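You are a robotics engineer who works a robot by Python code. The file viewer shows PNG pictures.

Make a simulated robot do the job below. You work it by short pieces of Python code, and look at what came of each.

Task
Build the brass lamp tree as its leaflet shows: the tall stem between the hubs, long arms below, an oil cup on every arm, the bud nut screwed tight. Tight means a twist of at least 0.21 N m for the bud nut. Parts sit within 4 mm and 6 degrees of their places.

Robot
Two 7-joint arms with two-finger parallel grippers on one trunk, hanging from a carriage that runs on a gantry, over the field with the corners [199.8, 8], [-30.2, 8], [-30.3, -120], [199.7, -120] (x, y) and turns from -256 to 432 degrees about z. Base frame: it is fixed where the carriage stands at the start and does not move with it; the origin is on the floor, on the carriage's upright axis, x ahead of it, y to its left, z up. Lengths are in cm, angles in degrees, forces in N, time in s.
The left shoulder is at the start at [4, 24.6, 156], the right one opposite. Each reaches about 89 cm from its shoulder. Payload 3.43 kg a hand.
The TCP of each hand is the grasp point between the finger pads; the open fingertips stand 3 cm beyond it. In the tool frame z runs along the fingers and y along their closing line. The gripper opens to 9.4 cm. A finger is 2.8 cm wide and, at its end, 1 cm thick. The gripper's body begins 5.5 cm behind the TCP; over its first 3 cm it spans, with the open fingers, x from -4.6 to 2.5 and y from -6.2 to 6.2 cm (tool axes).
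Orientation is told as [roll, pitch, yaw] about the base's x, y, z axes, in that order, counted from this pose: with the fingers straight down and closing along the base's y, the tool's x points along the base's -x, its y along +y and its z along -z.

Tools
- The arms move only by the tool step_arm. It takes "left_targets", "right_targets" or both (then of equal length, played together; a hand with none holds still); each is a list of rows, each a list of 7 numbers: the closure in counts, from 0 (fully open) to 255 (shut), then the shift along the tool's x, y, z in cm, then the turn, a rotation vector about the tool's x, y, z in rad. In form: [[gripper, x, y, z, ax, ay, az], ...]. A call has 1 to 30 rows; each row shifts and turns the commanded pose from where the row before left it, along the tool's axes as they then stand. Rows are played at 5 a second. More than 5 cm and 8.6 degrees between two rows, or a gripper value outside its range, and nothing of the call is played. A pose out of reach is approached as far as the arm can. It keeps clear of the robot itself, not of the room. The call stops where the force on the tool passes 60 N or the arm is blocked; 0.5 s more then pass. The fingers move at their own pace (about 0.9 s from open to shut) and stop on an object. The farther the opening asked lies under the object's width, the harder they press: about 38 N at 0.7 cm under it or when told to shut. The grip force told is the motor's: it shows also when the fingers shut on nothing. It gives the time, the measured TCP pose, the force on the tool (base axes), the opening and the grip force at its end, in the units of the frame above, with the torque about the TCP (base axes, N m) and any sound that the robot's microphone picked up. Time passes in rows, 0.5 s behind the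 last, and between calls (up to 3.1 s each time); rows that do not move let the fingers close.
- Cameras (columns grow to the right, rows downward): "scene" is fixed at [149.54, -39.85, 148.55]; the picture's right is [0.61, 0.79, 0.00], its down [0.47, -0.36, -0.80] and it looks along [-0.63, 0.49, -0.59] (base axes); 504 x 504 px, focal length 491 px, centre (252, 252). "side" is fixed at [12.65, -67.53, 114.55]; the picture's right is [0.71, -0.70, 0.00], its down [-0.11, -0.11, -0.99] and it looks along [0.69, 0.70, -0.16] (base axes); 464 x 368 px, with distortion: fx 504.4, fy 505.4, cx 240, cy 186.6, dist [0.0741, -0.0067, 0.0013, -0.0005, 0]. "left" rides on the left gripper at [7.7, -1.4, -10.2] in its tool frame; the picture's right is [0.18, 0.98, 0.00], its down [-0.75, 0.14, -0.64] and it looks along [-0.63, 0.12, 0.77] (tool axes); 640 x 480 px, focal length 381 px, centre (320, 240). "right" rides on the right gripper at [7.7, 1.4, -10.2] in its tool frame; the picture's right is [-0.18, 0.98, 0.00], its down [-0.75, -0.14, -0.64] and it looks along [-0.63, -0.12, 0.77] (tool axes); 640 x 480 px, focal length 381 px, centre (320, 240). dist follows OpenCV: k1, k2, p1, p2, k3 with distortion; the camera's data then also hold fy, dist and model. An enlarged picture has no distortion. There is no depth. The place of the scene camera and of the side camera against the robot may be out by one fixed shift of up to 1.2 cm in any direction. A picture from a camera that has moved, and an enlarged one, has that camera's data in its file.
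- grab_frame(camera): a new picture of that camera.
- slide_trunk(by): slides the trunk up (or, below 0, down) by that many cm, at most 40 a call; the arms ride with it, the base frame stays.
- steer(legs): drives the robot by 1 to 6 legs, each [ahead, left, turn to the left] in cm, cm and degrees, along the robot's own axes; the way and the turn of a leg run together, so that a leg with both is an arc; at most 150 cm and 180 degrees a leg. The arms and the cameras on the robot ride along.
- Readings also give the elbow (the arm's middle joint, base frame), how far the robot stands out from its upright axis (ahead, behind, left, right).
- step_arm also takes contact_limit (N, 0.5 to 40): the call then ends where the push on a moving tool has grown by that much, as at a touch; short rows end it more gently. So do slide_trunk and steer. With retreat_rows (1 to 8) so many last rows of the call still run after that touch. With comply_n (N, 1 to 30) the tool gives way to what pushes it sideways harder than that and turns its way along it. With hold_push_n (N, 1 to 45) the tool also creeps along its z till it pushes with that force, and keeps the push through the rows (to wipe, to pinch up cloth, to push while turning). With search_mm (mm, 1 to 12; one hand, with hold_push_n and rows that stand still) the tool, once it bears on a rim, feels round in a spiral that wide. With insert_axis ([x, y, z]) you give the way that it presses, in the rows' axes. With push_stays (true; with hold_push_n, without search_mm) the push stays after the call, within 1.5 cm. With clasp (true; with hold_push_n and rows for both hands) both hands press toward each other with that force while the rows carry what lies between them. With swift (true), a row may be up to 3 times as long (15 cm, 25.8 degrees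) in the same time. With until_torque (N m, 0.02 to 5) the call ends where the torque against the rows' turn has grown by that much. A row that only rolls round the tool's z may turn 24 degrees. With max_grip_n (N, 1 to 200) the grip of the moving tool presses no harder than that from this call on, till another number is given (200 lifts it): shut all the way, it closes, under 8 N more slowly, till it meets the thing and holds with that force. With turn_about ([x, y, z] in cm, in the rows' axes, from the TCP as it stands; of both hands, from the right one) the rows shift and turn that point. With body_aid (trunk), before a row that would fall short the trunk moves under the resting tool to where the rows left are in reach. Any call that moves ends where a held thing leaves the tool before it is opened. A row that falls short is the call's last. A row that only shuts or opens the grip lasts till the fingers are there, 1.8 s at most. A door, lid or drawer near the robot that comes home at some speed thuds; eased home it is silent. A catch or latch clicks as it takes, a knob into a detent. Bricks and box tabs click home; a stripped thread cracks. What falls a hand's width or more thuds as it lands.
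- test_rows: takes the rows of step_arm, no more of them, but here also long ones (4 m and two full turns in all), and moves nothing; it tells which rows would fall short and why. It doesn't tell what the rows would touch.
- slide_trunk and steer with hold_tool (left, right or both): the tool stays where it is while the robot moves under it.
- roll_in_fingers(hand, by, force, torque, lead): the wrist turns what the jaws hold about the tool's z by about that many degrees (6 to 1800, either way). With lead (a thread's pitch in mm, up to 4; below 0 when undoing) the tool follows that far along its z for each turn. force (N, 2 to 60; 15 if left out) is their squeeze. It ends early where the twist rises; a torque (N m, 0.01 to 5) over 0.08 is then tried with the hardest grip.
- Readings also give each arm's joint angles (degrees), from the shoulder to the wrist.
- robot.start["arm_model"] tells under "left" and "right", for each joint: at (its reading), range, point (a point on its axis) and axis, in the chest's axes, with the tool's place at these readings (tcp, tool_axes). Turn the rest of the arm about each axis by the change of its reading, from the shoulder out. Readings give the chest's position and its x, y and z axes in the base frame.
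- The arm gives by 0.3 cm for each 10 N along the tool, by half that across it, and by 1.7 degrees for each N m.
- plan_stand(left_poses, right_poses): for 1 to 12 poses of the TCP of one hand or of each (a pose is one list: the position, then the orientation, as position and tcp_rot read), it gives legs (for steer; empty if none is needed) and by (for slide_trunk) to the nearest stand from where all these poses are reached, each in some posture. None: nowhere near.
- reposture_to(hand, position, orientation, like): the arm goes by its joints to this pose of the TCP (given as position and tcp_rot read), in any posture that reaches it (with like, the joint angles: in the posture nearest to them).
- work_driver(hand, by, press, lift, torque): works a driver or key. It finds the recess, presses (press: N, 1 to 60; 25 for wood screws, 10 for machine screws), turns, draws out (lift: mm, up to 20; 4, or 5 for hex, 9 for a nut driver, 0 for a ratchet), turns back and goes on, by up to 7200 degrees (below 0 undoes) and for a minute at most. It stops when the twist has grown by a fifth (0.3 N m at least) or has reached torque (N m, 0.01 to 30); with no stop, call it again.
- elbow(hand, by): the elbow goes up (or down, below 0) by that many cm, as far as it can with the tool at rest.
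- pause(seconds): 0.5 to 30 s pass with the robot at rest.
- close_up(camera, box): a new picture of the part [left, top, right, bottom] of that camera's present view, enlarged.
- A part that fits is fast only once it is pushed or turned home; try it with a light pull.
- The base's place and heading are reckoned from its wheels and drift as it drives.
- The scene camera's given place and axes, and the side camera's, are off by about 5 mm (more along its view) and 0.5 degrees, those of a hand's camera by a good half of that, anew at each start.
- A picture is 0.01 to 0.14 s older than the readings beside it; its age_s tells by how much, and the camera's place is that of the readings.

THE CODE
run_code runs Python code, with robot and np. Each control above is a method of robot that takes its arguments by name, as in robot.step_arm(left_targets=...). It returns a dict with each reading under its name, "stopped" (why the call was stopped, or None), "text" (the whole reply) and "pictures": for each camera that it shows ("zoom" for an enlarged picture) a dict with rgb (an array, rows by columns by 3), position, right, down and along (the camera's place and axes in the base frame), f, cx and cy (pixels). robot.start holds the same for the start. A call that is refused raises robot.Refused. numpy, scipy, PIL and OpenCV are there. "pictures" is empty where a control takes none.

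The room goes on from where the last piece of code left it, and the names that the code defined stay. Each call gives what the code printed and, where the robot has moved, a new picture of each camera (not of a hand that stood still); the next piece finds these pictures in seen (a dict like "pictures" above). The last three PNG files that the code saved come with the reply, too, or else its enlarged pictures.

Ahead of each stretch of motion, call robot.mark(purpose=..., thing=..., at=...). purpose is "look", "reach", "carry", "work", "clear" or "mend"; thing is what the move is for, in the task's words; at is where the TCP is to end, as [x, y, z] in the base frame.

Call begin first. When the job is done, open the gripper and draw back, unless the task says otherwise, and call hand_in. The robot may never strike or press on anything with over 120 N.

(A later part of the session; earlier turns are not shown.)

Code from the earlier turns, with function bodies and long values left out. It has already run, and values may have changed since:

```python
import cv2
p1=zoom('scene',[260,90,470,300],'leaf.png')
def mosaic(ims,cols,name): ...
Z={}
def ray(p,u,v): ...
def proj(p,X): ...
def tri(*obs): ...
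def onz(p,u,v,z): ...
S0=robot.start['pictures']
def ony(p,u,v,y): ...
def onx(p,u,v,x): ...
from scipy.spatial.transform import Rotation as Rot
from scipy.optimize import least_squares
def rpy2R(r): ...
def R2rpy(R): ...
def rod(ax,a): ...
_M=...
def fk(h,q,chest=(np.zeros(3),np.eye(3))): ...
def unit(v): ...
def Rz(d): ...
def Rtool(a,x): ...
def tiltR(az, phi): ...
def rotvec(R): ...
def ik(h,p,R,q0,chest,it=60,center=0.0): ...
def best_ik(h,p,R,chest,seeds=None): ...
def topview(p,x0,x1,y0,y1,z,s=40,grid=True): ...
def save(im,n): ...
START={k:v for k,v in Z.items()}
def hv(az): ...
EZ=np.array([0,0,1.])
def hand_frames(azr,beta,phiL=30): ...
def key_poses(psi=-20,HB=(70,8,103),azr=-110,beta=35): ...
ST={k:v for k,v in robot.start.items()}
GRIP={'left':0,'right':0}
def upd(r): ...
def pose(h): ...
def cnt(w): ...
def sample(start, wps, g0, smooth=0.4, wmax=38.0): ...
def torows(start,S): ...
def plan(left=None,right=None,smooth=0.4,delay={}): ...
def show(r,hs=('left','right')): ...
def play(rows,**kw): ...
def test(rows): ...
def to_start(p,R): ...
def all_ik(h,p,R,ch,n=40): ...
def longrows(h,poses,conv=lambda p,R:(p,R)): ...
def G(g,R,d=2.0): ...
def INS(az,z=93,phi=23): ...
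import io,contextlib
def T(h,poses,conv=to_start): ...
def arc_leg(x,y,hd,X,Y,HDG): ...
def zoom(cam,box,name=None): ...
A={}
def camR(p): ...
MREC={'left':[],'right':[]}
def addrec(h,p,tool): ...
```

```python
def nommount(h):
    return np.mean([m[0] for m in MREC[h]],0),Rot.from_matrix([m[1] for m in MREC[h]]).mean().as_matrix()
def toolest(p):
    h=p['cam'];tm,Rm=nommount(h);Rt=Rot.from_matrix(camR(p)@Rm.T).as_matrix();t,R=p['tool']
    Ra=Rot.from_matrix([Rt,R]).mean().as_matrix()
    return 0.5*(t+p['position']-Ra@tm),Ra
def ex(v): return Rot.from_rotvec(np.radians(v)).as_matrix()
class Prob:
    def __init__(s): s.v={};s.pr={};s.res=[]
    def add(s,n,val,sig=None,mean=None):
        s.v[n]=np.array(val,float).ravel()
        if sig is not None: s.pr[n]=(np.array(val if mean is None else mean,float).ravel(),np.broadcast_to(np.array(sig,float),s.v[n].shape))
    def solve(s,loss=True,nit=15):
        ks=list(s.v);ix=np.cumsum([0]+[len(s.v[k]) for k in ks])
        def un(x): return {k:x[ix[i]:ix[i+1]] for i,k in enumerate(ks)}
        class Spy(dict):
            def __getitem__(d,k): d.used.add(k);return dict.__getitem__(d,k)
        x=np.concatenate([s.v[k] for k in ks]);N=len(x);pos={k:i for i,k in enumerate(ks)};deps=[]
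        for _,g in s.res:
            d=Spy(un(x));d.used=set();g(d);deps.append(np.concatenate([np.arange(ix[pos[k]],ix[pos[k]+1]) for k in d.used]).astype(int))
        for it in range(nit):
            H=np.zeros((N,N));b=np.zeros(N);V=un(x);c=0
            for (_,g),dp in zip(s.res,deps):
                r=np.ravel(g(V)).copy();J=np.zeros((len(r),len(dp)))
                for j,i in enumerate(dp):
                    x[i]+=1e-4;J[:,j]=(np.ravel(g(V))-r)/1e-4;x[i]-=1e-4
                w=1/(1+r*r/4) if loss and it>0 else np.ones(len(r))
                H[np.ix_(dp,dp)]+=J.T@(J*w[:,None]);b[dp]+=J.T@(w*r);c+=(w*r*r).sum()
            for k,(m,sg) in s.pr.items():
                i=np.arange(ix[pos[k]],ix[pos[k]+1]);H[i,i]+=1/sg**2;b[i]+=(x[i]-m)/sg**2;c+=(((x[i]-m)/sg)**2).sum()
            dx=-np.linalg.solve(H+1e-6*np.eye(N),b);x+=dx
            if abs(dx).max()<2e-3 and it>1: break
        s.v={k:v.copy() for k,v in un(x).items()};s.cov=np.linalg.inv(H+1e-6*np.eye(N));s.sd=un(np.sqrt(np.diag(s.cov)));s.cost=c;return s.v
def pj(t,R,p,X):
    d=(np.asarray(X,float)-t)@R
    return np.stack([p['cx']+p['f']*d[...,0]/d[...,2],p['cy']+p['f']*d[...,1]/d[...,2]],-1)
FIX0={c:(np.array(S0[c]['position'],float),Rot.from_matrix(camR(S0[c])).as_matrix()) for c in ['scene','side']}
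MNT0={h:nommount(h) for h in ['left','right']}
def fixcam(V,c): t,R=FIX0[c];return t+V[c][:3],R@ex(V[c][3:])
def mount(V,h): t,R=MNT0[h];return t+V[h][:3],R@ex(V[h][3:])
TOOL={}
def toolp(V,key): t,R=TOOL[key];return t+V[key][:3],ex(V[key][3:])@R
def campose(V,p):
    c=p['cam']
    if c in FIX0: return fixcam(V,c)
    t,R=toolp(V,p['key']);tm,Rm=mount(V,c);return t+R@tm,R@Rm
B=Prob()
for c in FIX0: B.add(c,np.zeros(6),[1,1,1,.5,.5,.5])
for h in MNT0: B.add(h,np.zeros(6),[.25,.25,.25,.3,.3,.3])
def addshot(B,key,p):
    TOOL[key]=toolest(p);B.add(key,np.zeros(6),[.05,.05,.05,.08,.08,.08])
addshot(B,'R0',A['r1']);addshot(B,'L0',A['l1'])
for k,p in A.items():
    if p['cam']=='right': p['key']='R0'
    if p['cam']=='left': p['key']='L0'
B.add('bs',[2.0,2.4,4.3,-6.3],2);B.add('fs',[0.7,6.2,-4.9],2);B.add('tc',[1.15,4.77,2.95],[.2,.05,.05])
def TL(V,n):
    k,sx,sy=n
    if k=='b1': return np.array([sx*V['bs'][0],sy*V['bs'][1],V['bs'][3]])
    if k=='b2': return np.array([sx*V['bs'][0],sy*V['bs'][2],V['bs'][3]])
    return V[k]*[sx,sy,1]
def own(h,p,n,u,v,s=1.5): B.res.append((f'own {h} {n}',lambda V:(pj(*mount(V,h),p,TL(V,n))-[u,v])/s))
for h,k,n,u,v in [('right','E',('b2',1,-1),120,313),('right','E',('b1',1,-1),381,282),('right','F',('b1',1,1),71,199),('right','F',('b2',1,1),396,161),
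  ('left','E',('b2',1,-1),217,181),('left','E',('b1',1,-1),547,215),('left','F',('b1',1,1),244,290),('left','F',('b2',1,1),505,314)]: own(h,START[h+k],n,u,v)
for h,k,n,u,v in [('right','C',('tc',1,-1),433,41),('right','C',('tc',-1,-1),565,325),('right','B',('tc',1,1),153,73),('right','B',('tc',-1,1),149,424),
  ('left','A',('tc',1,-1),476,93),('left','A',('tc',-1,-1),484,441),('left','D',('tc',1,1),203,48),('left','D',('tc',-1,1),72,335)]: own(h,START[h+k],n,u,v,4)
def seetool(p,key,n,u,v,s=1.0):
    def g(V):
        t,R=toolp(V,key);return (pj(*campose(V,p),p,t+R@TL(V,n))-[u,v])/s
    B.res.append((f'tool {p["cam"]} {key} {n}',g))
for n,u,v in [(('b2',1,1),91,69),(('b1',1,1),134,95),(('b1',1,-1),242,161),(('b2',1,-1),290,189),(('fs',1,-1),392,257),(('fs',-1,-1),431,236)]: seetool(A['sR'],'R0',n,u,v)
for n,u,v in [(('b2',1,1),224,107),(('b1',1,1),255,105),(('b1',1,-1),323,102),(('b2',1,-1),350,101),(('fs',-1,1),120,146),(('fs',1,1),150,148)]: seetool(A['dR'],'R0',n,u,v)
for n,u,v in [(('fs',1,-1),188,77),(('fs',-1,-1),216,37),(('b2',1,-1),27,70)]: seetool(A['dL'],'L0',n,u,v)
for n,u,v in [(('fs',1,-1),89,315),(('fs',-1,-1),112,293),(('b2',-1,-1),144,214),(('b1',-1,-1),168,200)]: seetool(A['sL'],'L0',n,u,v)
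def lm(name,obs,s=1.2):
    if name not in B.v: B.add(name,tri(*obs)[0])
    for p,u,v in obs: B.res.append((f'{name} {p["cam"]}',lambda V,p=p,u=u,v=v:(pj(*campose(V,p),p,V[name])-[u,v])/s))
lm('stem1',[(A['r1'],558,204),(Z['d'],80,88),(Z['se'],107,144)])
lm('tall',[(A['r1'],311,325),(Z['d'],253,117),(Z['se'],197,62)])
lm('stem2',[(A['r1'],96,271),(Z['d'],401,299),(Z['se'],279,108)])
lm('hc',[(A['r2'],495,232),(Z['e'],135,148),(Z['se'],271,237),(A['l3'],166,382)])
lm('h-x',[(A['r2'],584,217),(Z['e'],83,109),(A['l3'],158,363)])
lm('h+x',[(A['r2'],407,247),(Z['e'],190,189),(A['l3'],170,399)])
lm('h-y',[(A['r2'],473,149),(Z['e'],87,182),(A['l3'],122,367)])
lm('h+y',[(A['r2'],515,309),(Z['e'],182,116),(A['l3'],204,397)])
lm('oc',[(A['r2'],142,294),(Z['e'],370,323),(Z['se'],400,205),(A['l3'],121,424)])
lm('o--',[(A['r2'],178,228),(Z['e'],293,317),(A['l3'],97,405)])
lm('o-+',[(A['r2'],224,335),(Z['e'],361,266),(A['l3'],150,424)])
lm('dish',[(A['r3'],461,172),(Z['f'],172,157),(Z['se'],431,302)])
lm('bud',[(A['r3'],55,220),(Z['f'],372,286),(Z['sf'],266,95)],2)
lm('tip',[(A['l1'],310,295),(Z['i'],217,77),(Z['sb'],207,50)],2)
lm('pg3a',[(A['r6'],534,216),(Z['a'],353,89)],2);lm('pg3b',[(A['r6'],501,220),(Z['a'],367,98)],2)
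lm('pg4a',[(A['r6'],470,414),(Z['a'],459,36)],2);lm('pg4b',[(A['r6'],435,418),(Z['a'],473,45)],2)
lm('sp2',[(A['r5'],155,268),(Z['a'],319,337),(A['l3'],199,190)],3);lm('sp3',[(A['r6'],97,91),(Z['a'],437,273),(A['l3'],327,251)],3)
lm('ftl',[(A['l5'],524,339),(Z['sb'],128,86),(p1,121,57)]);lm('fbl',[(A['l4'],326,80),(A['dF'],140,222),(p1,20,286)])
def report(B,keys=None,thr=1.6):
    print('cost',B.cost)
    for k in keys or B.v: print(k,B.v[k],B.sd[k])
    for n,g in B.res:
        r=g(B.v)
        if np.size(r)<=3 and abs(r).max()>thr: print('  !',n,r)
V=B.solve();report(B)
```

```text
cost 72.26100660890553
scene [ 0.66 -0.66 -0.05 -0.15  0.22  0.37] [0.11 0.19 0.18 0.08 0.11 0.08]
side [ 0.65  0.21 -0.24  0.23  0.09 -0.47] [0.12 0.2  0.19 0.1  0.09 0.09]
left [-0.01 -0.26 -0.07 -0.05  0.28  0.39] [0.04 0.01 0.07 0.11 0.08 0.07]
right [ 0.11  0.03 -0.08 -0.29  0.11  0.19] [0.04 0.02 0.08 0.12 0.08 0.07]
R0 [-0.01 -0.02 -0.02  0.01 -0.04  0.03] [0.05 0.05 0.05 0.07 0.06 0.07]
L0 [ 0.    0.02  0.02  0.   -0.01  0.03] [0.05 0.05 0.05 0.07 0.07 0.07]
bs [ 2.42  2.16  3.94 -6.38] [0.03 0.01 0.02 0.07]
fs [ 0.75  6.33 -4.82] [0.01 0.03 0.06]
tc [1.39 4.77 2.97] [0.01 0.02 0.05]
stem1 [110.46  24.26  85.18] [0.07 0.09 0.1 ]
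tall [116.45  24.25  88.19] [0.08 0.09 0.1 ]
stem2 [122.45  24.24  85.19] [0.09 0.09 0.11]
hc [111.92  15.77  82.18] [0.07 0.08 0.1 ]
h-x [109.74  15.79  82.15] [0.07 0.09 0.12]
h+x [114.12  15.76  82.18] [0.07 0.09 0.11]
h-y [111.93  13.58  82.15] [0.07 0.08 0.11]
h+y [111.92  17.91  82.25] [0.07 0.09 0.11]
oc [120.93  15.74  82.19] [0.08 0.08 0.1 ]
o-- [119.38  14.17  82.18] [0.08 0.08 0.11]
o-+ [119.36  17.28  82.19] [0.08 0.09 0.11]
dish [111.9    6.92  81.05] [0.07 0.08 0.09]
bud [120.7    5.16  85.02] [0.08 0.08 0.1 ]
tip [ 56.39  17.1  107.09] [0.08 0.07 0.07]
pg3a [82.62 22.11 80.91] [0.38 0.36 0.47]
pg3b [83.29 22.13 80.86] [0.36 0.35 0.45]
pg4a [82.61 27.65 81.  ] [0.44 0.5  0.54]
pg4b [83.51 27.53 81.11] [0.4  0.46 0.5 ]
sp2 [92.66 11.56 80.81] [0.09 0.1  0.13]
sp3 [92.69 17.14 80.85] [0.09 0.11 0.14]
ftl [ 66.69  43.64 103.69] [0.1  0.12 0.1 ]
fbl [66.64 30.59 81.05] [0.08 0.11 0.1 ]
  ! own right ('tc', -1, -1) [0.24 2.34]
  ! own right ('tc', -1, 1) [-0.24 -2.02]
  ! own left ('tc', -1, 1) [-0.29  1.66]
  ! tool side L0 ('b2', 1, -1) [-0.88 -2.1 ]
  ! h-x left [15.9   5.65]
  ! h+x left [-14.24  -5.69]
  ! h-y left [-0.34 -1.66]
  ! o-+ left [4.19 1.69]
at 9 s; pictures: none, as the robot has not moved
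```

```python
B.res=[(n,g) for n,g in B.res if n not in('h-x left','h+x left','o-+ left')]
from scipy.ndimage import map_coordinates,gaussian_filter
def prep(p):
    if 'sm' not in p: p['sm']=[gaussian_filter(np.sqrt(p['rgb'][...,c].astype(np.float32)+4),0.8) for c in range(3)]
    return p['sm']
def snap(p,uv,nr,w,thr=0.12):
    sm=prep(p);s=np.arange(-w-1,w+1.01,0.5);tg=np.stack([-nr[:,1],nr[:,0]],1)
    prof=0
    for k in(-1.5,0,1.5):
        Q=uv[:,None]+s[None,:,None]*nr[:,None]+k*tg[:,None]-0.5
        prof=prof+np.stack([map_coordinates(c,[Q[...,1],Q[...,0]],order=1,mode='nearest') for c in sm],-1)/3
    g=np.linalg.norm(prof[:,2:]-prof[:,:-2],axis=-1);s=s[1:-1]
    i=np.argmax((g*(1-0.4*(s/w)**2))[:,1:-1],1)+1;a=np.arange(len(uv))
    den=g[a,i-1]-2*g[a,i]+g[a,i+1];d=np.clip(np.where(den<-1e-6,0.5*(g[a,i-1]-g[a,i+1])/np.minimum(den,-1e-6),0),-1,1)
    H,W=p['rgb'].shape[:2]
    ok=(g[a,i]>thr)&(uv[:,0]>3)&(uv[:,0]<W-3)&(uv[:,1]>3)&(uv[:,1]<H-3)&(i>1)&(i<len(s)-2)
    return s[i]+0.5*d,ok
def seg(a,b,n=10,m=0.1):
    t=np.linspace(m,1-m,n)[:,None];a=np.array(a,float);b=np.array(b,float);return a+(b-a)*t,np.tile(unit(b-a),(n,1))
def circ(c,r,R=np.eye(3),a0=0,a1=360,n=36):
    t=np.radians(np.linspace(a0,a1,n,endpoint=(a1-a0)<359))
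    return np.array(c)+r*(np.cos(t)[:,None]*R[:,0]+np.sin(t)[:,None]*R[:,1]),-np.sin(t)[:,None]*R[:,0]+np.cos(t)[:,None]*R[:,1]
def sq(c,a,R,n=4,m=0.22):
    K=[np.array(c)+R@[sx*a/2,sy*a/2,0] for sx,sy in((1,1),(-1,1),(-1,-1),(1,-1))]
    return [seg(K[i],K[(i+1)%4],n,m) for i in range(4)]
def cylsil(a,b,r,cam,n=6,m=0.1):
    a=np.array(a,float);b=np.array(b,float);ax=unit(b-a);d=cam-a;d=d-ax*(d@ax);D=np.linalg.norm(d);e=d/D;f=np.cross(ax,e);c=r/D;s=np.sqrt(1-c*c)
    return [seg(a+r*(c*e+k*s*f),b+r*(c*e+k*s*f),n,m) for k in(1,-1)]
def cat(cs): return np.concatenate([c[0] for c in cs]),np.concatenate([c[1] for c in cs])
def edgeres(V,p,fn,w,cp=None,sig=None,mask=None):
    cp=cp or campose
    t,R=cp(V,p);X,Tg=cat(fn(V,t));uv=pj(t,R,p,X);tv=pj(t,R,p,X+0.01*Tg)-uv;tv/=np.linalg.norm(tv,axis=1)[:,None]+1e-12
    nr=np.stack([tv[:,1],-tv[:,0]],1);off,ok=snap(p,uv,nr,w)
    ok&=((X-t)@R[:,2])>1
    if mask is not None: ok&=mask(uv,X,t)
    tgt=(uv+off[:,None]*nr)[ok];nn=nr[ok];t0=t.copy()
    s=sig or max(0.8,np.sqrt(ok.sum()/30))
    def g(V):
        t,R=cp(V,p);X,_=cat(fn(V,t0));return ((pj(t,R,p,X[ok])-tgt)*nn).sum(1)/s
    g.tgt=tgt;g.s=s
    return g
def overlay(V,p,fn,g=None,cp=None,scale=1):
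    cp=cp or campose
    im=np.ascontiguousarray(p['rgb'].copy());t,R=cp(V,p)
    if scale!=1: im=cv2.resize(im,None,fx=scale,fy=scale,interpolation=cv2.INTER_CUBIC)
    for u,v in pj(t,R,p,cat(fn(V,t))[0])*scale-0.5:
        if abs(u)<5000 and abs(v)<5000: cv2.circle(im,(int(round(u*16)),int(round(v*16))),18,(255,0,60),-1,cv2.LINE_AA,4)
    return im
def edgefit(P,items,ws=(6,4,2.5),cp=None,tag='E'):
    for w in ws:
        P.res=[(n,g) for n,g in P.res if not n.startswith(tag+':')]
        gs=[edgeres(P.v,it[0],it[1],w,cp,mask=it[2] if len(it)>2 else None) for it in items]
        P.res+=[(tag+':%d'%i,g) for i,g in enumerate(gs) if len(g.tgt)]
        P.solve()
    print('edges n/rms px:',[(len(g.tgt),round(float(np.sqrt(np.mean((g(P.v)*g.s)**2))),2) if len(g.tgt) else 0) for g in gs])
    return gs
B.add('rod',[56.39,17.1,-20]);B.add('roda',[0.8],0.05);B.add('col',[83.1,1.7],0.5);B.add('thr',[0.29],0.05)
def rodedges(V,cam,z0,z1,near=True,n=12):
    x,y,ps=V['rod'];a=V['roda'][0];K=np.array([np.array([x,y,0])+a/np.sqrt(2)*hv(ps+45+90*k) for k in range(4)])
    K0=np.array([np.array([RODG[0],RODG[1],0])+0.57*hv(RODG[2]+45+90*k) for k in range(4)])
    d=unit((K0.mean(0)-cam)*[1,1,0]);lat=(K0-K0.mean(0))@np.cross(EZ,d);ids=[np.argmax(lat),np.argmin(lat)]
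    if near: ids.append([k for k in np.argsort(K0@d) if k not in ids][0])
    return [seg(K[k]+[0,0,z0],K[k]+[0,0,z1],n,0) for k in ids]
RODG=(56.39,17.1,-20)
def azim(d): return np.degrees(np.arctan2(d[1],d[0]))
def collar(V,cam):
    c=np.array([*V['rod'][:2],V['col'][0]]);a=azim(cam-np.array([*RODG[:2],0]))
    return [circ(c,V['col'][1],a0=a+80,a1=a+155,n=10),circ(c,V['col'][1],a0=a-155,a1=a-80,n=10)]
it_rod=[(Z['h'],lambda V,c:rodedges(V,c,85,93,False)),(Z['i'],lambda V,c:rodedges(V,c,93,104.8,False)),
 (Z['sa'],lambda V,c:rodedges(V,c,84,87,False)),(Z['sb'],lambda V,c:rodedges(V,c,97,104.8,False)),
 (A['l1'],lambda V,c:rodedges(V,c,102.8,105,True)),(A['l2'],lambda V,c:rodedges(V,c,84,93,True)),(A['l4'],lambda V,c:rodedges(V,c,92,100,True))]
B.res.append(('tip on rod',lambda V:(V['tip'][:2]-V['rod'][:2])/0.01))
B.add('hub',[111.92,15.77,82.18,0]);B.add('hubd',[3.05,0.88,2.2],0.2);B.add('oct',[120.93,15.74,82.19,0]);B.add('octd',[3.1],0.3)
def hubcurves(V,c,R,oct_=False,rim=True):
    r,a,e=V['hubd'];cs=sq(c,a,R)
    for k in range(4): cs+=sq(c+e*R@hv(90*k+(45 if oct_ else 0)),a,R)
    if rim and not oct_: cs.append(circ(c,r,R))
    if rim and oct_:
        K=[c+V['octd'][0]/np.cos(np.pi/8)*R@hv(22.5+45*k) for k in range(8)];cs+=[seg(K[k],K[(k+1)%8],5,0.15) for k in range(8)]
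    return cs
fh=lambda V,c:hubcurves(V,V['hub'][:3],Rz(V['hub'][3]));fo=lambda V,c:hubcurves(V,V['oct'][:3],Rz(V['oct'][3]),True)
B.add('stemd',[1.15,0.6],0.2)
fs_=lambda V,c:[circ(V[k],r,n=20) for k in('stem1','tall','stem2') for r in V['stemd']]
mo=lambda uv,X,t:(uv[:,0]-100)>(uv[:,1]-240)*0.45+8
it_parts=[(A['r2'],fh),(Z['e'],fh),(A['r2'],fo,mo),(Z['e'],fo),(A['r1'],fs_),(Z['d'],fs_),(Z['se'],lambda V,c:[circ(V[k],V['stemd'][0],n=20) for k in('stem1','tall','stem2')]),(A['l3'],lambda V,c:[circ(V['hub'][:3],V['hubd'][0])])]
gs=edgefit(B,it_rod+it_parts);V=B.v
report(B,['scene','side','left','right','R0','L0','rod','roda','tip','hub','hubd','oct','octd','stem1','tall','stem2','stemd','dish','bud'])
mosaic([overlay(V,*it[:2]) for it in it_rod[:6]],3,'a.png');mosaic([overlay(V,*it[:2]) for it in it_parts[:6]],3,'b.png')
```

```text
edges n/rms px: [(24, 0.09), (24, 0.16), (24, 0.46), (22, 0.36), (31, 0.51), (30, 0.16), (32, 0.62), (115, 0.5), (116, 0.32), (64, 0.16), (120, 0.22), (116, 0.38), (120, 0.18), (57, 0.9), (36, 0.31)]
cost 117.01922542271298
scene [ 0.61 -0.86 -0.09 -0.1   0.35  0.27] [0.11 0.13 0.13 0.05 0.06 0.05]
side [ 0.65  0.11 -0.41  0.33  0.05 -0.43] [0.11 0.18 0.13 0.06 0.08 0.04]
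left [-0.   -0.26 -0.06 -0.12  0.29  0.4 ] [0.03 0.01 0.07 0.08 0.07 0.06]
right [ 0.12  0.04 -0.06 -0.38  0.08  0.21] [0.03 0.01 0.07 0.08 0.08 0.06]
R0 [-0.   -0.01  0.    0.02 -0.06  0.02] [0.05 0.05 0.04 0.07 0.06 0.07]
L0 [0.   0.02 0.   0.04 0.01 0.04] [0.05 0.05 0.04 0.06 0.06 0.07]
rod [ 56.38  17.12 -20.11] [0.05 0.05 0.32]
roda [0.8] [0.]
tip [ 56.38  17.12 107.1 ] [0.05 0.05 0.07]
hub [111.98  15.84  82.18  -0.2 ] [0.06 0.06 0.08 0.2 ]
hubd [2.95 0.86 2.2 ] [0.01 0.01 0.01]
oct [120.98  15.82  82.17  -0.15] [0.07 0.06 0.09 0.21]
octd [2.99] [0.01]
stem1 [110.5   24.35  85.2 ] [0.06 0.07 0.08]
tall [116.5   24.34  88.2 ] [0.07 0.07 0.08]
stem2 [122.51  24.32  85.19] [0.08 0.07 0.09]
stemd [1.2  0.61] [0.01 0.01]
dish [111.93   6.97  81.06] [0.06 0.06 0.09]
bud [120.73   5.2   85.03] [0.08 0.07 0.1 ]
  ! own right ('tc', -1, -1) [0.37 2.17]
  ! own right ('tc', -1, 1) [-0.12 -2.31]
  ! tool side L0 ('b2', 1, -1) [-0.69 -2.19]
  ! hc left [-1.71 -0.51]
  ! h-y left [-0.67 -1.87]
  ! dish scene [-1.61  0.73]
at 9 s; pictures: a.png, b.png
```

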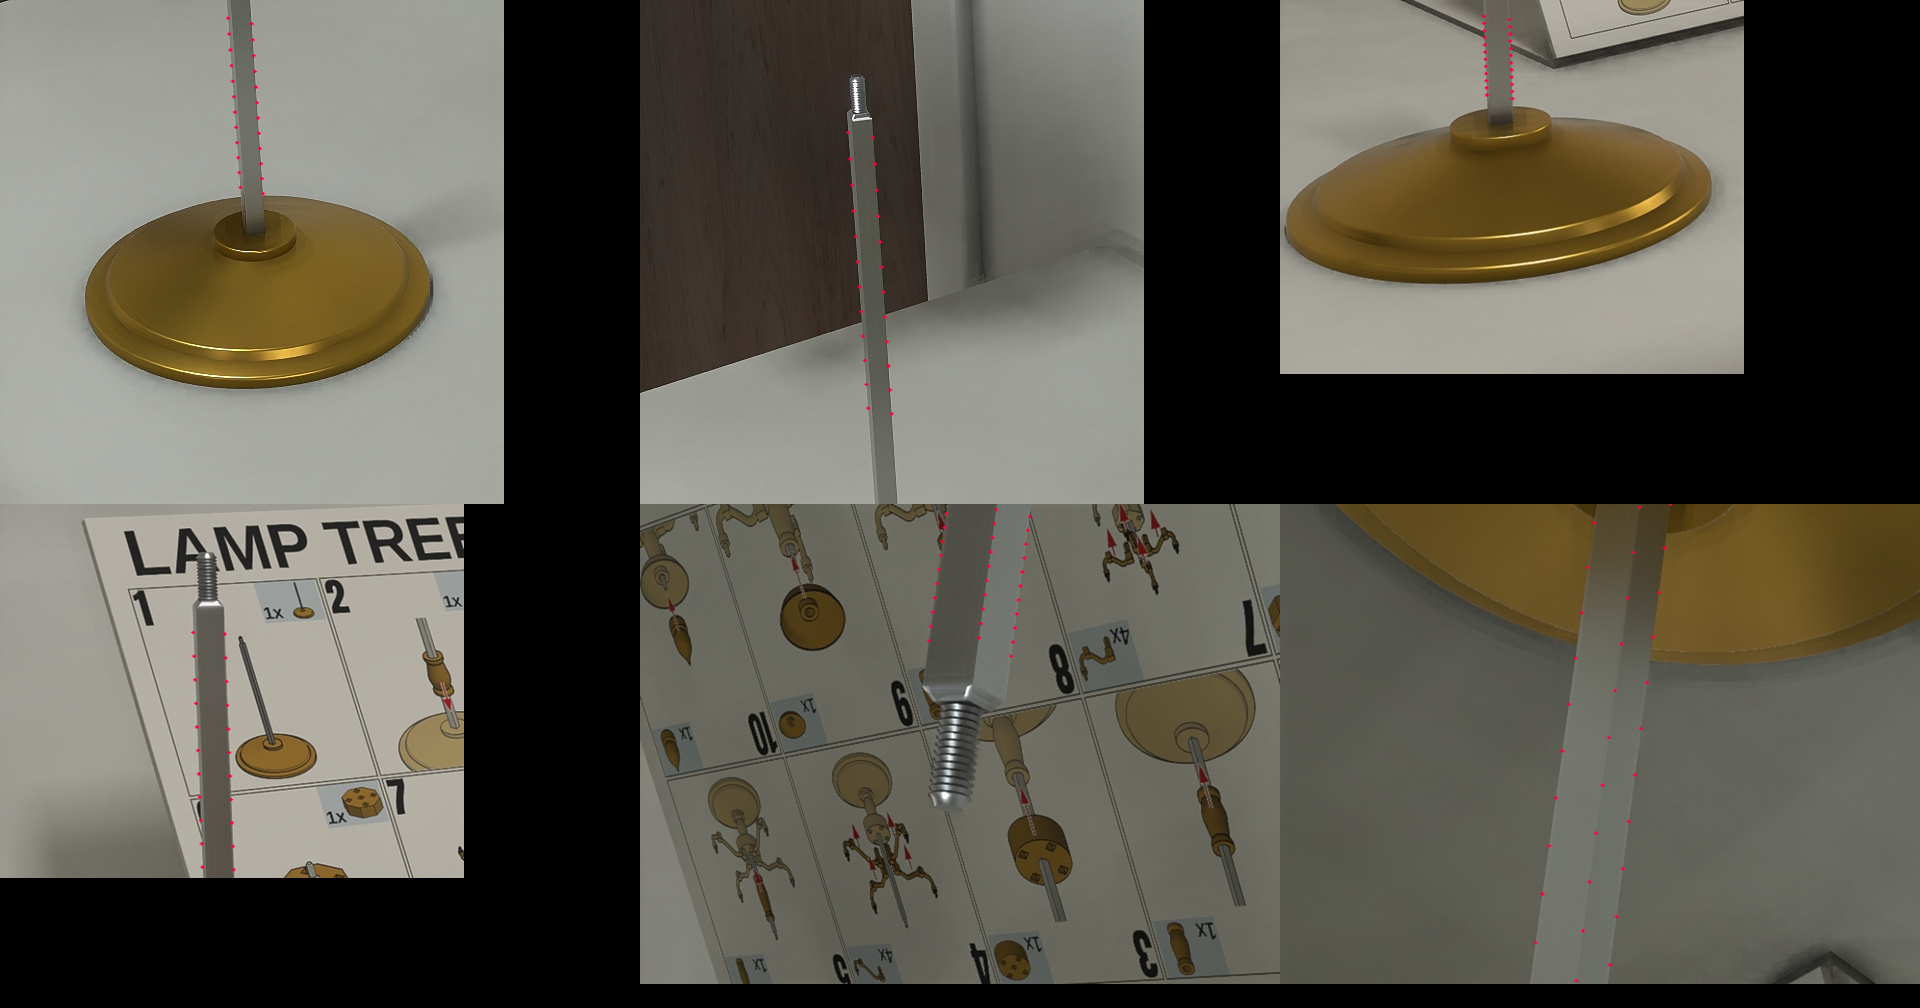

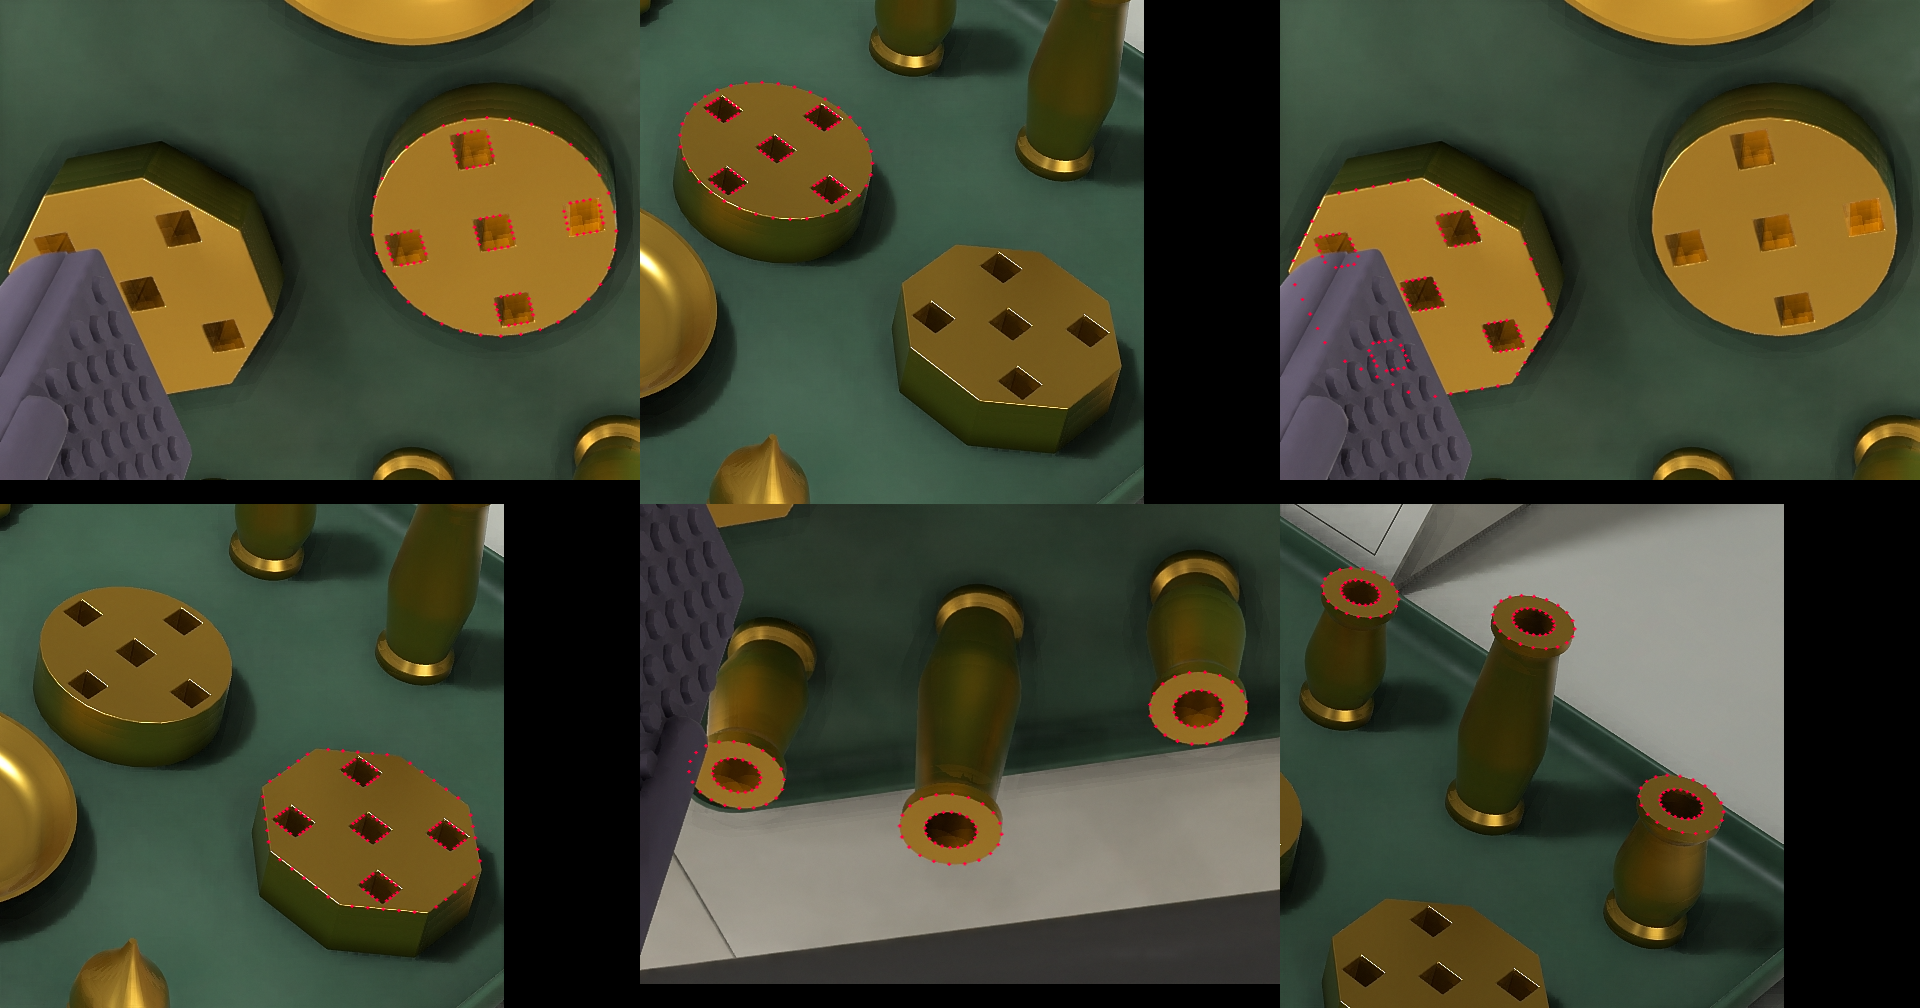

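```python
def cal(p,V=None):
    t,R=campose(V or B.v,p);q=dict(p);q.update(position=t,right=R[:,0],down=R[:,1],along=R[:,2]);q.pop('fy',None);return q
def planeview(p,o,e1,e2,r1,r2,s=80,step=1):
    a=np.arange(r1[0],r1[1],1/s);b=np.arange(r2[1],r2[0],-1/s);Aa,Bb=np.meshgrid(a,b)
    uv=proj(p,np.array(o)+Aa[...,None]*e1+Bb[...,None]*e2).astype(np.float32)-0.5
    im=cv2.remap(p['rgb'],uv[...,0],uv[...,1],cv2.INTER_CUBIC)
    for x in np.arange(np.ceil(r1[0]),r1[1],step):
        u=int(round((x-r1[0])*s));cv2.putText(im,'%g'%x,(u-6,12),0,0.35,(255,255,255),1)
        for y in np.arange(np.ceil(r2[0]),r2[1],step):
            v=int(round((r2[1]-y)*s));im[max(v-1,0):v+1,max(u-1,0):u+1]=(255,255,255)
    for y in np.arange(np.ceil(r2[0]),r2[1],step): cv2.putText(im,'%g'%y,(1,int(round((r2[1]-y)*s))+4),0,0.35,(255,255,255),1)
    return im
def profile(p,c,w,z0,z1,s=80):
    q=cal(p);d=unit((np.array([c[0],c[1],0])-q['position'])*[1,1,0]);return planeview(q,[c[0],c[1],0],np.cross(d,EZ),EZ,(-w,w),(z0,z1),s)
V=B.v
cup8=tri((cal(Z['j']),313,311),(cal(Z['sf']),403,162));cup1=tri((cal(Z['g']),125,122),(cal(Z['sg']),104,193));print(cup1,cup8)
print('foot',tri((cal(Z['h']),254,230),(cal(Z['sa']),220,121)))
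ims=[profile(Z['se'],V['stem1'],2.7,79.5,89),profile(Z['se'],V['tall'],2.7,79.5,89),profile(Z['sf'],V['bud'],2.7,79.5,89),profile(Z['sf'],cup8[0],2.7,79.5,89)]
mosaic(ims,4,'a.png')
mosaic([profile(Z['sa'],V['rod'],7.5,78,85,60),profile(Z['sf'],V['dish'],7.5,78,85,60),profile(A['l1'],V['rod'],3,103,108,84),profile(Z['sb'],V['rod'],3,103,108,84)],2,'b.png')
# gripper side profile
t,R=toolp(V,'L0');tR,RR_=toolp(V,'R0')
A['dG']=zoom('side',[270,70,360,180]);A['sG']=zoom('scene',[260,90,390,220])
A['sG2']=zoom('scene',[85,25,169,109])
mosaic([A['dG']['rgb'],A['sG']['rgb']],2,'c.png')
```

```text
(array([82.63, -2.01, 82.93]), [0.02, 0.02]) (array([122.28,  -0.73,  82.89]), [0.02, 0.02])
foot (array([56.36, 17.11, 83.07]), [0.02, 0.02])
at 9 s; pictures: a.png, b.png, c.png
```

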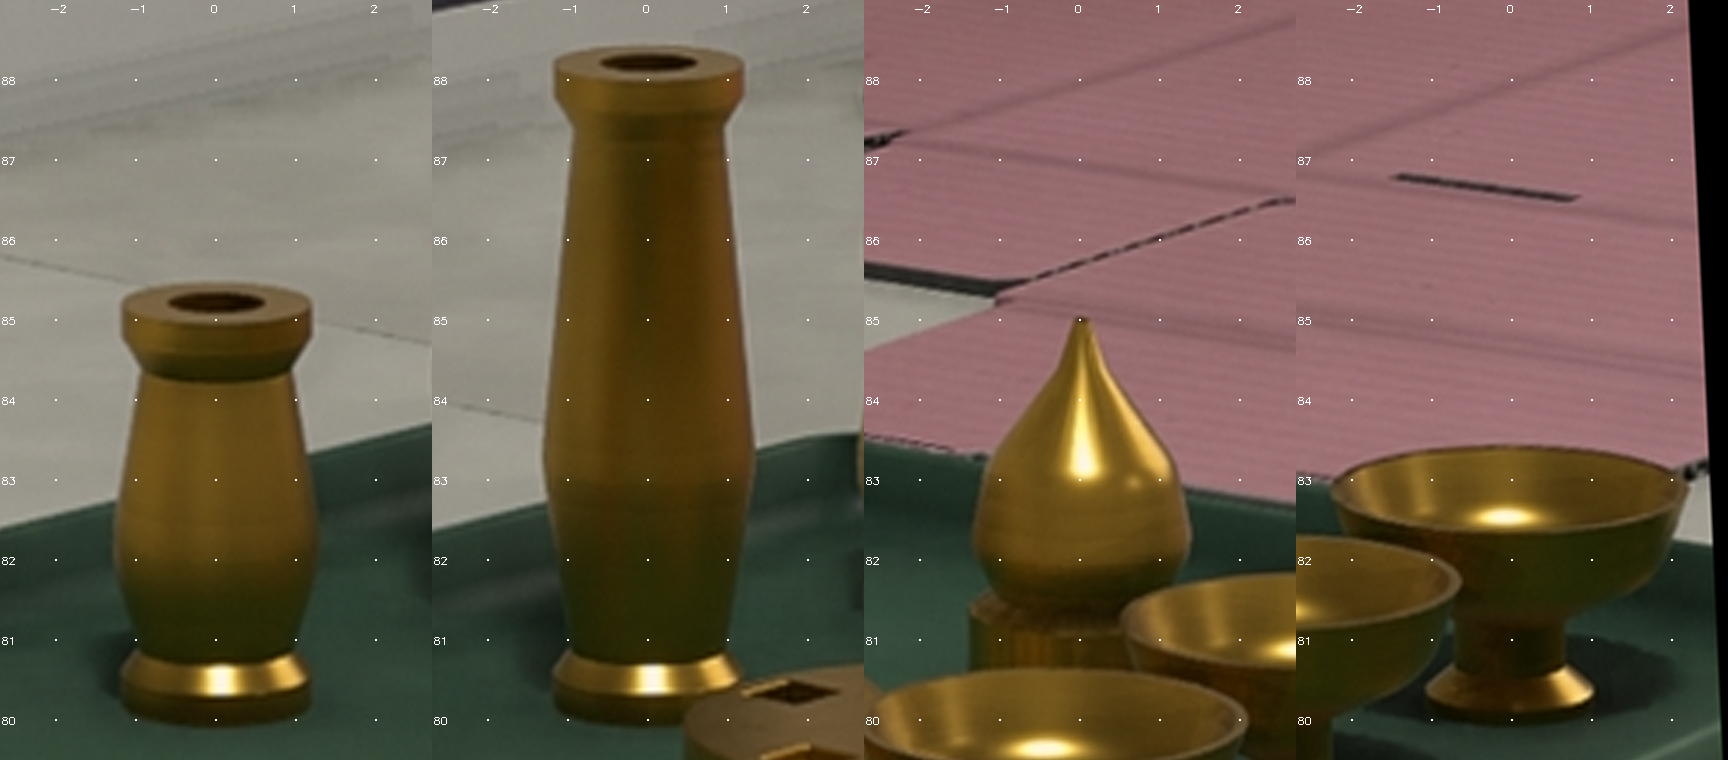

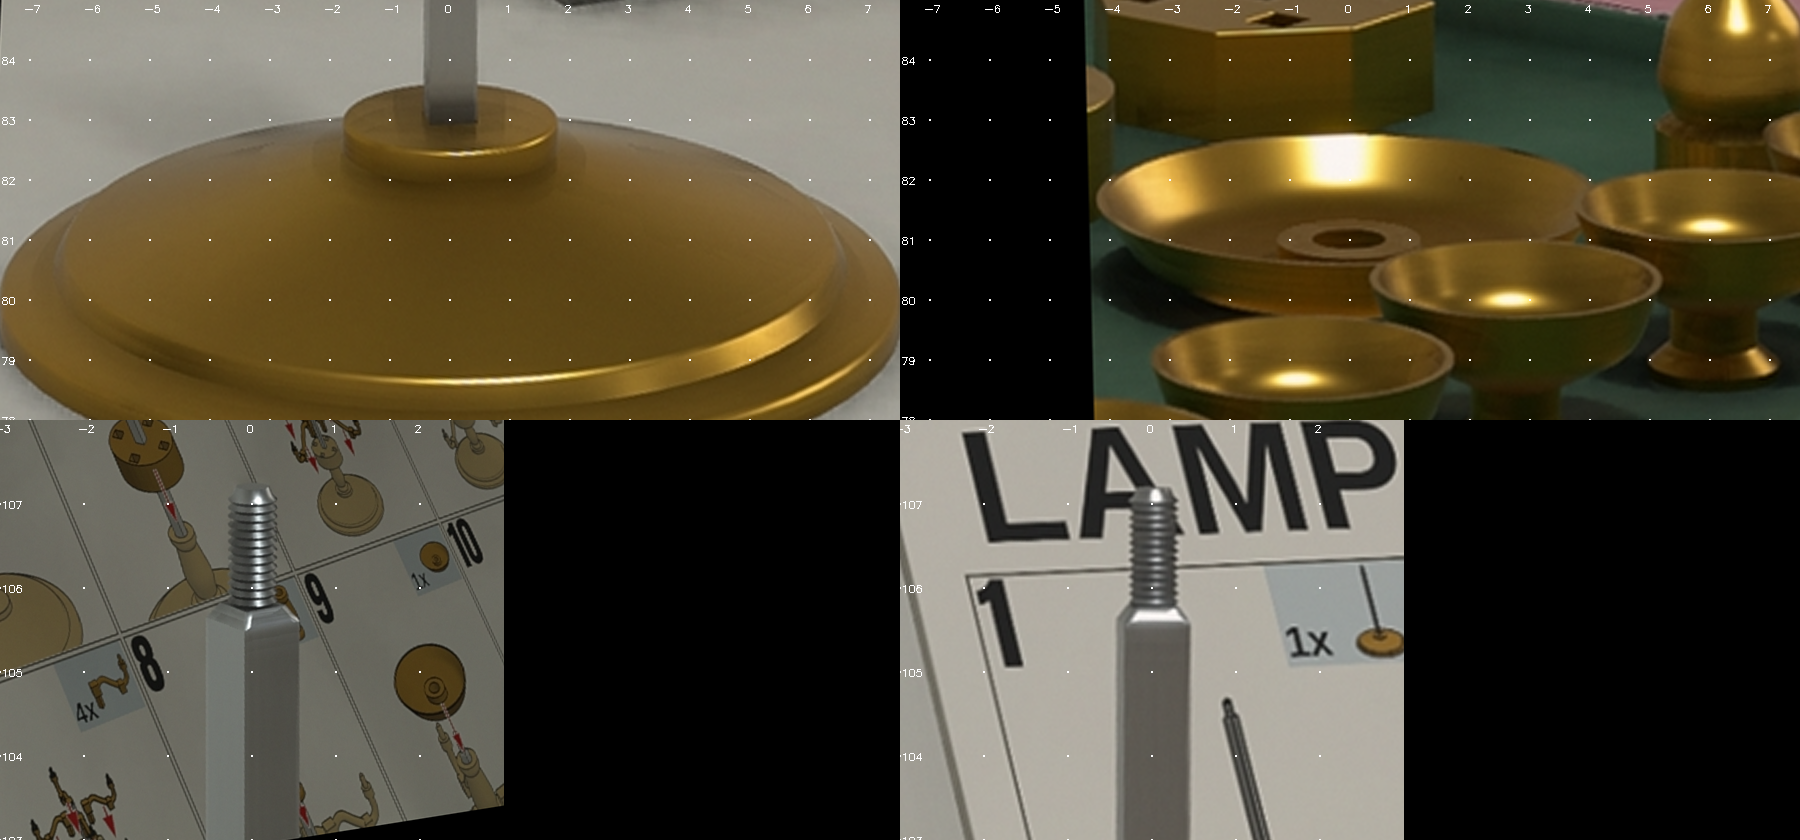

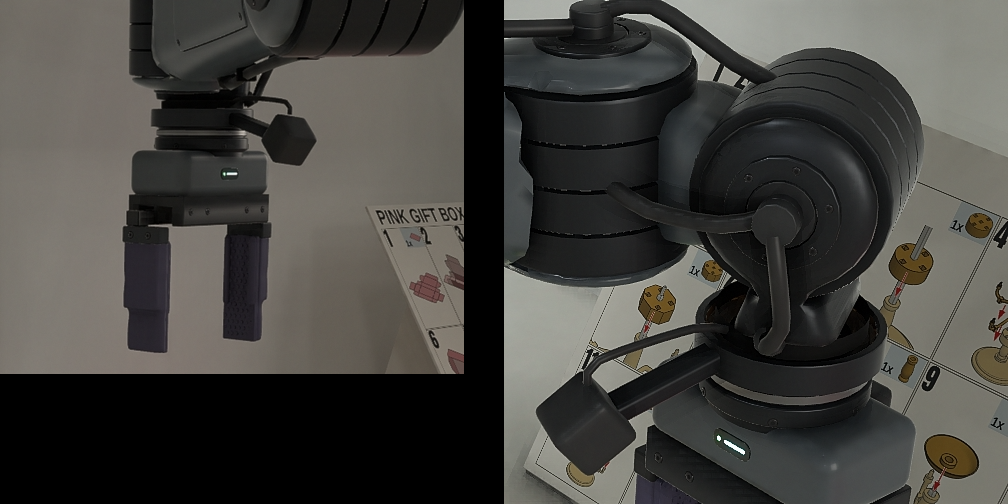

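```python
EST={}
_upd0=upd
def upd(r):
    _upd0(r)
    for h in('left','right'):
        p=r.get('pictures',{}).get(h)
        rd=(np.array(r[h+'_position'],float),rpy2R(r[h+'_tcp_rot']))
        if p is not None:
            addrec(h,p,rd);q=dict(p);q['cam']=h;q['tool']=rd;EST[h]=toolest(q)
        elif h not in EST or np.linalg.norm(EST[h][0]-rd[0])>0.25 or np.linalg.norm(rotvec(EST[h][1].T@rd[1]))>0.008: EST[h]=rd
    return r
EST['left']=toolp(B.v,'L0');EST['right']=toolp(B.v,'R0')
def plan(left=None,right=None,smooth=0.4,delay={}):
    rows={};S={}
    for h,w in (('left',left),('right',right)):
        if w:
            st=EST[h];S[h]=[(st[0],st[1],GRIP[h])]*delay.get(h,0)+sample(st,w,GRIP[h],smooth);rows[h]=torows(st,S[h])
    n=max(len(r) for r in rows.values())
    for h in rows:
        while len(rows[h])<n: rows[h].append([rows[h][-1][0],0,0,0,0,0,0]);S[h].append(S[h][-1])
    return rows,S
def go(purpose,thing,left=None,right=None,smooth=0.4,delay={},main=None,check=True,**kw):
    rows,S=plan(left,right,smooth,delay)
    if check:
        t=test(rows)
        if 'every row' not in t['text']: raise RuntimeError('short')
    h=main or ('right' if right else 'left')
    robot.mark(purpose=purpose,thing=thing,at=[round(float(x),2) for x in S[h][-1][0]])
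    r=play(rows,**kw)
    for h in rows: print(' err',h,EST[h][0]-S[h][-1][0],np.degrees(rotvec(EST[h][1]@S[h][-1][1].T)))
    return r
def grip(h,w,force=None,n=1):
    g=255 if w is None else int(round(cnt(w)))
    kw={} if force is None else dict(max_grip_n=force)
    return play({h:[[g,0,0,0,0,0,0]]*n},**kw)
V=B.v
Rg=tiltR(85,42);g=V['stem2']-[0,0,0.25];pg=g-2.0*Rg[:,2]
r=go('reach','short stem',right=[(pg-6*Rg[:,2]+[0,0,1],Rg,cnt(4.2),20),(pg,Rg,None,8)])
```

```text
12 rows: right hand would fall short: row 2, 3, 4, 5, 6, 7, 8, 9, 10, 11, 12 (row 2: the arm would meet the robot's body; short by 0.8 cm and 2.0 degrees; another posture of the arm reaches the last pose; with body_aid the robot looks for a place from which the rows are in reach)
Traceback (most recent call last):
  File "code27", line 39, in <module>
    r=go('reach','short stem',right=[(pg-6*Rg[:,2]+[0,0,1],Rg,cnt(4.2),20),(pg,Rg,None,8)])
  File "code27", line 27, in go
    if 'every row' not in t['text']: raise RuntimeError('short')
                                     ^^^^^^^^^^^^^^^^^^^^^^^^^^^
RuntimeError: short
at 9 s; pictures: scene, side
```

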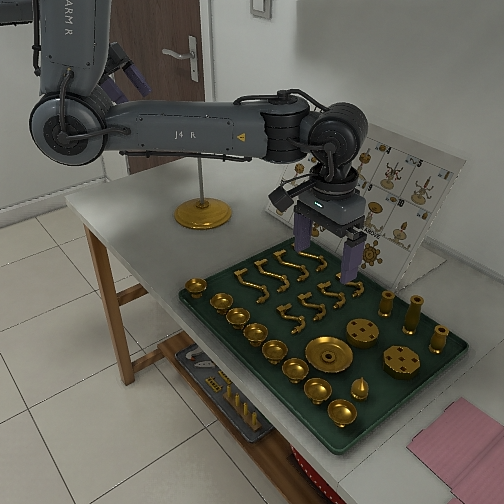

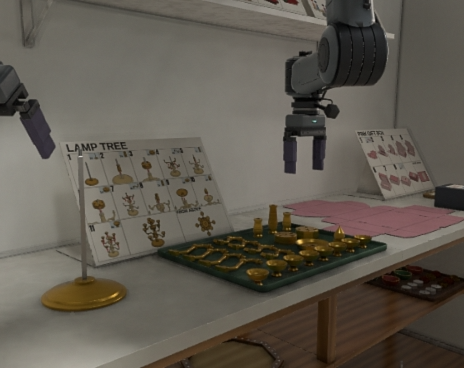

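```python
def ok(left=None,right=None,**k):
    rows,S=plan(left,right,**k)
    with contextlib.redirect_stdout(io.StringIO()): t=test(rows)
    return t['text'].split('\n')[0]
import io,contextlib
for az in(55,65,75):
    Rg=tiltR(az,42);pg=g-2.0*Rg[:,2]
    print(az,ok(right=[(pg-6*Rg[:,2]+[0,0,1],Rg,cnt(4.2),20),(pg,Rg,None,8)]))
for az in(65,75,85):
    Rg=tiltR(az,42);pg=g-2.0*Rg[:,2]
    Rv=rod(hv(50+90),np.radians(-18))@EST['right'][1]
    print('via',az,Rv[:,2],ok(right=[(np.array([114,14,97]),Rv,cnt(7),20),(pg-5*Rg[:,2]+[0,0,1],Rg,cnt(4.2),20),(pg,Rg,None,8)]))
```

```text
55 right hand would fall short: row 3, 4, 5, 6, 7, 8, 9, 10, 11, 12, 13, 14 (row 3: the arm would meet the robot's body; short by 2.7 cm and 7.0 degrees; another posture of the arm reaches the last pose; with body_aid the robot looks for a place from which the rows are in reach)
65 right hand would fall short: row 2, 3, 4, 5, 6, 7, 8, 10, 11, 12, 13 (row 2: the arm would meet the robot's body; short by 2.1 cm and 5.0 degrees; another posture of the arm reaches the last pose; with body_aid the robot looks for a place from which the rows are in reach)
75 right hand would fall short: row 3, 4, 5, 6, 7, 8, 9, 10, 11, 12, 13 (row 3: the arm would meet the robot's body; short by 3.2 cm and 7.0 degrees; another posture of the arm reaches the last pose; with body_aid the robot looks for a place from which the rows are in reach)
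via 65 [ 0.2   0.24 -0.95] right hand would fall short: row 3, 4, 5, 6, 7, 8, 9, 10, 11, 12, 13, 14 (row 3: the arm would meet the robot's body; short by 3.6 cm and 6.0 degrees; another posture of the arm reaches the last pose; with body_aid the robot looks for a place from which the rows are in reach)
via 75 [ 0.2   0.24 -0.95] right hand would fall short: row 2, 3, 4, 5, 6, 7, 8, 9, 10, 11, 12, 13 (row 2: the arm would meet the robot's body; short by 0.9 cm and 2.0 degrees; another posture of the arm reaches the last pose; with body_aid the robot looks for a place from which the rows are in reach)
via 85 [ 0.2   0.24 -0.95] right hand would fall short: row 3, 4, 5, 6, 7, 8, 9, 10, 11, 12, 13 (row 3: the arm would meet the robot's body; short by 3.7 cm and 6.0 degrees; another posture of the arm reaches the last pose; with body_aid the robot looks for a place from which the rows are in reach)
at 9 s; pictures: scene, side
```

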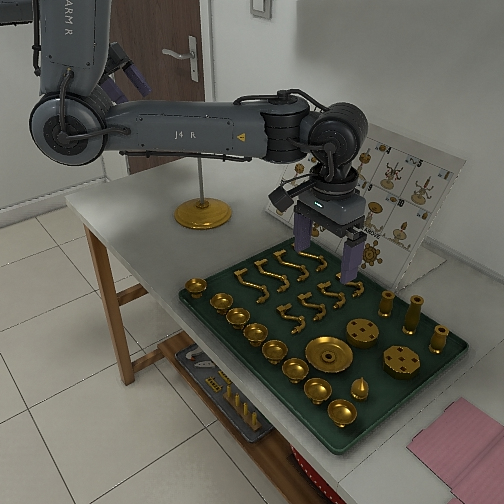

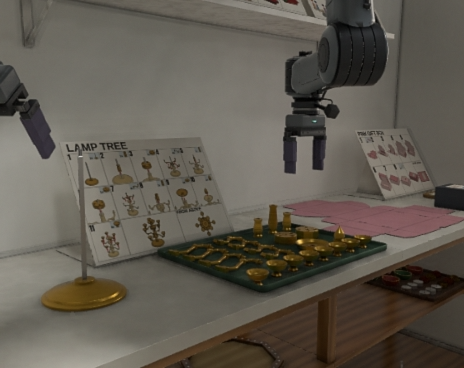

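```python
def chest(): return (np.array(ST['chest position']),Rz(94.6))
Rg=tiltR(85,42);pg=g-2.0*Rg[:,2]
for via,tl in [([110,15,97],0),([112,17,97],10),([110,14,96],15),([112,12,98],20),([108,14,98],15)]:
    print(via,tl,ok(right=[(np.array(via,float),tiltR(88,tl),cnt(7),20),(pg-5*Rg[:,2]+[0,0,1],Rg,cnt(4.2),20),(pg,Rg,None,8)])[:90])
pre=pg-6*Rg[:,2]+[0,0,1];q0=np.array(ST['right_joint angles'])
for q,e in all_ik('right',pre,Rg,chest()):
    path=np.array([fk('right',q0+(q-q0)*s,chest())[0] for s in np.linspace(0,1,6)])
    print(q.round(),e.round(),path.round().tolist())
```

```text
[110, 15, 97] 0 every row is in reach
[112, 17, 97] 10 every row is in reach
[110, 14, 96] 15 right hand would fall short: row 2, 3, 4, 5, 6, 7, 8, 9, 10, 11, 12 (row 2: the arm would 
[112, 12, 98] 20 right hand would fall short: row 2, 3, 4, 5, 6, 7, 8, 9, 10, 11, 12 (row 2: the arm would 
[108, 14, 98] 15 right hand would fall short: row 2, 3, 4, 5, 6, 7, 8, 9, 10, 11, 12 (row 2: the arm would 
[ 19.   2. 101.  61. -40. -53. -58.] [ 92.  -2. 124.] [[108.0, 7.0, 103.0], [116.0, 8.0, 100.0], [121.0, 8.0, 97.0], [123.0, 9.0, 94.0], [124.0, 13.0, 92.0], [122.0, 19.0, 92.0]]
[ 31.   2. 117.  64. -25. -62. -87.] [ 92.   4. 126.] [[108.0, 7.0, 103.0], [117.0, 8.0, 101.0], [123.0, 7.0, 99.0], [125.0, 8.0, 96.0], [125.0, 12.0, 93.0], [122.0, 19.0, 92.0]]
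[  9.   4.  85.  59. -45. -42. -38.] [ 94.  -7. 123.] [[108.0, 7.0, 103.0], [115.0, 8.0, 99.0], [120.0, 9.0, 96.0], [123.0, 11.0, 93.0], [123.0, 14.0, 91.0], [122.0, 19.0, 92.0]]
[ -7.  12.  56.  60. -43. -22. -10.] [ 99. -14. 123.] [[108.0, 7.0, 103.0], [114.0, 9.0, 99.0], [119.0, 12.0, 96.0], [122.0, 14.0, 93.0], [123.0, 17.0, 92.0], [122.0, 19.0, 92.0]]
[-12.  17.  44.  61. -39. -15.   2.] [101. -16. 125.] [[108.0, 7.0, 103.0], [114.0, 10.0, 99.0], [119.0, 13.0, 96.0], [121.0, 16.0, 94.0], [122.0, 18.0, 92.0], [122.0, 19.0, 92.0]]
[-18.  25.  28.  63. -30.  -7.  17.] [105. -18. 127.] [[108.0, 7.0, 103.0], [114.0, 11.0, 100.0], [119.0, 15.0, 97.0], [121.0, 18.0, 95.0], [122.0, 19.0, 93.0], [122.0, 19.0, 92.0]]
[-22.  35.  12.  64. -20.  -1.  33.] [109. -18. 129.] [[108.0, 7.0, 103.0], [114.0, 12.0, 100.0], [118.0, 17.0, 98.0], [120.0, 20.0, 96.0], [121.0, 21.0, 93.0], [122.0, 19.0, 92.0]]
[-23.  41.   1.  65. -12.   1.  44.] [112. -18. 131.] [[108.0, 7.0, 103.0], [114.0, 13.0, 101.0], [118.0, 18.0, 99.0], [119.0, 22.0, 96.0], [120.0, 22.0, 94.0], [122.0, 19.0, 92.0]]
[-21.  51. -19.  66.   1.   2.  61.] [115. -15. 135.] [[108.0, 7.0, 103.0], [113.0, 15.0, 101.0], [116.0, 22.0, 100.0], [117.0, 25.0, 97.0], [118.0, 24.0, 94.0], [122.0, 19.0, 92.0]]
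[  34.   62. -124.   62.   36.  -12.  112.] [117.  -2. 140.] [[108.0, 7.0, 103.0], [99.0, 28.0, 105.0], [88.0, 37.0, 106.0], [87.0, 36.0, 100.0], [99.0, 30.0, 92.0], [122.0, 19.0, 92.0]]
[ -4.  63. -59.  65.  19.  -1.  85.] [118. -10. 138.] [[108.0, 7.0, 103.0], [109.0, 20.0, 103.0], [108.0, 29.0, 102.0], [107.0, 31.0, 98.0], [111.0, 28.0, 94.0], [122.0, 19.0, 92.0]]
[ 18.  65. -97.  63.  29.  -6. 101.] [118.  -5. 139.] [[108.0, 7.0, 103.0], [104.0, 25.0, 104.0], [97.0, 35.0, 104.0], [95.0, 35.0, 99.0], [104.0, 30.0, 93.0], [122.0, 19.0, 92.0]]
at 9 s; pictures: scene, side
```

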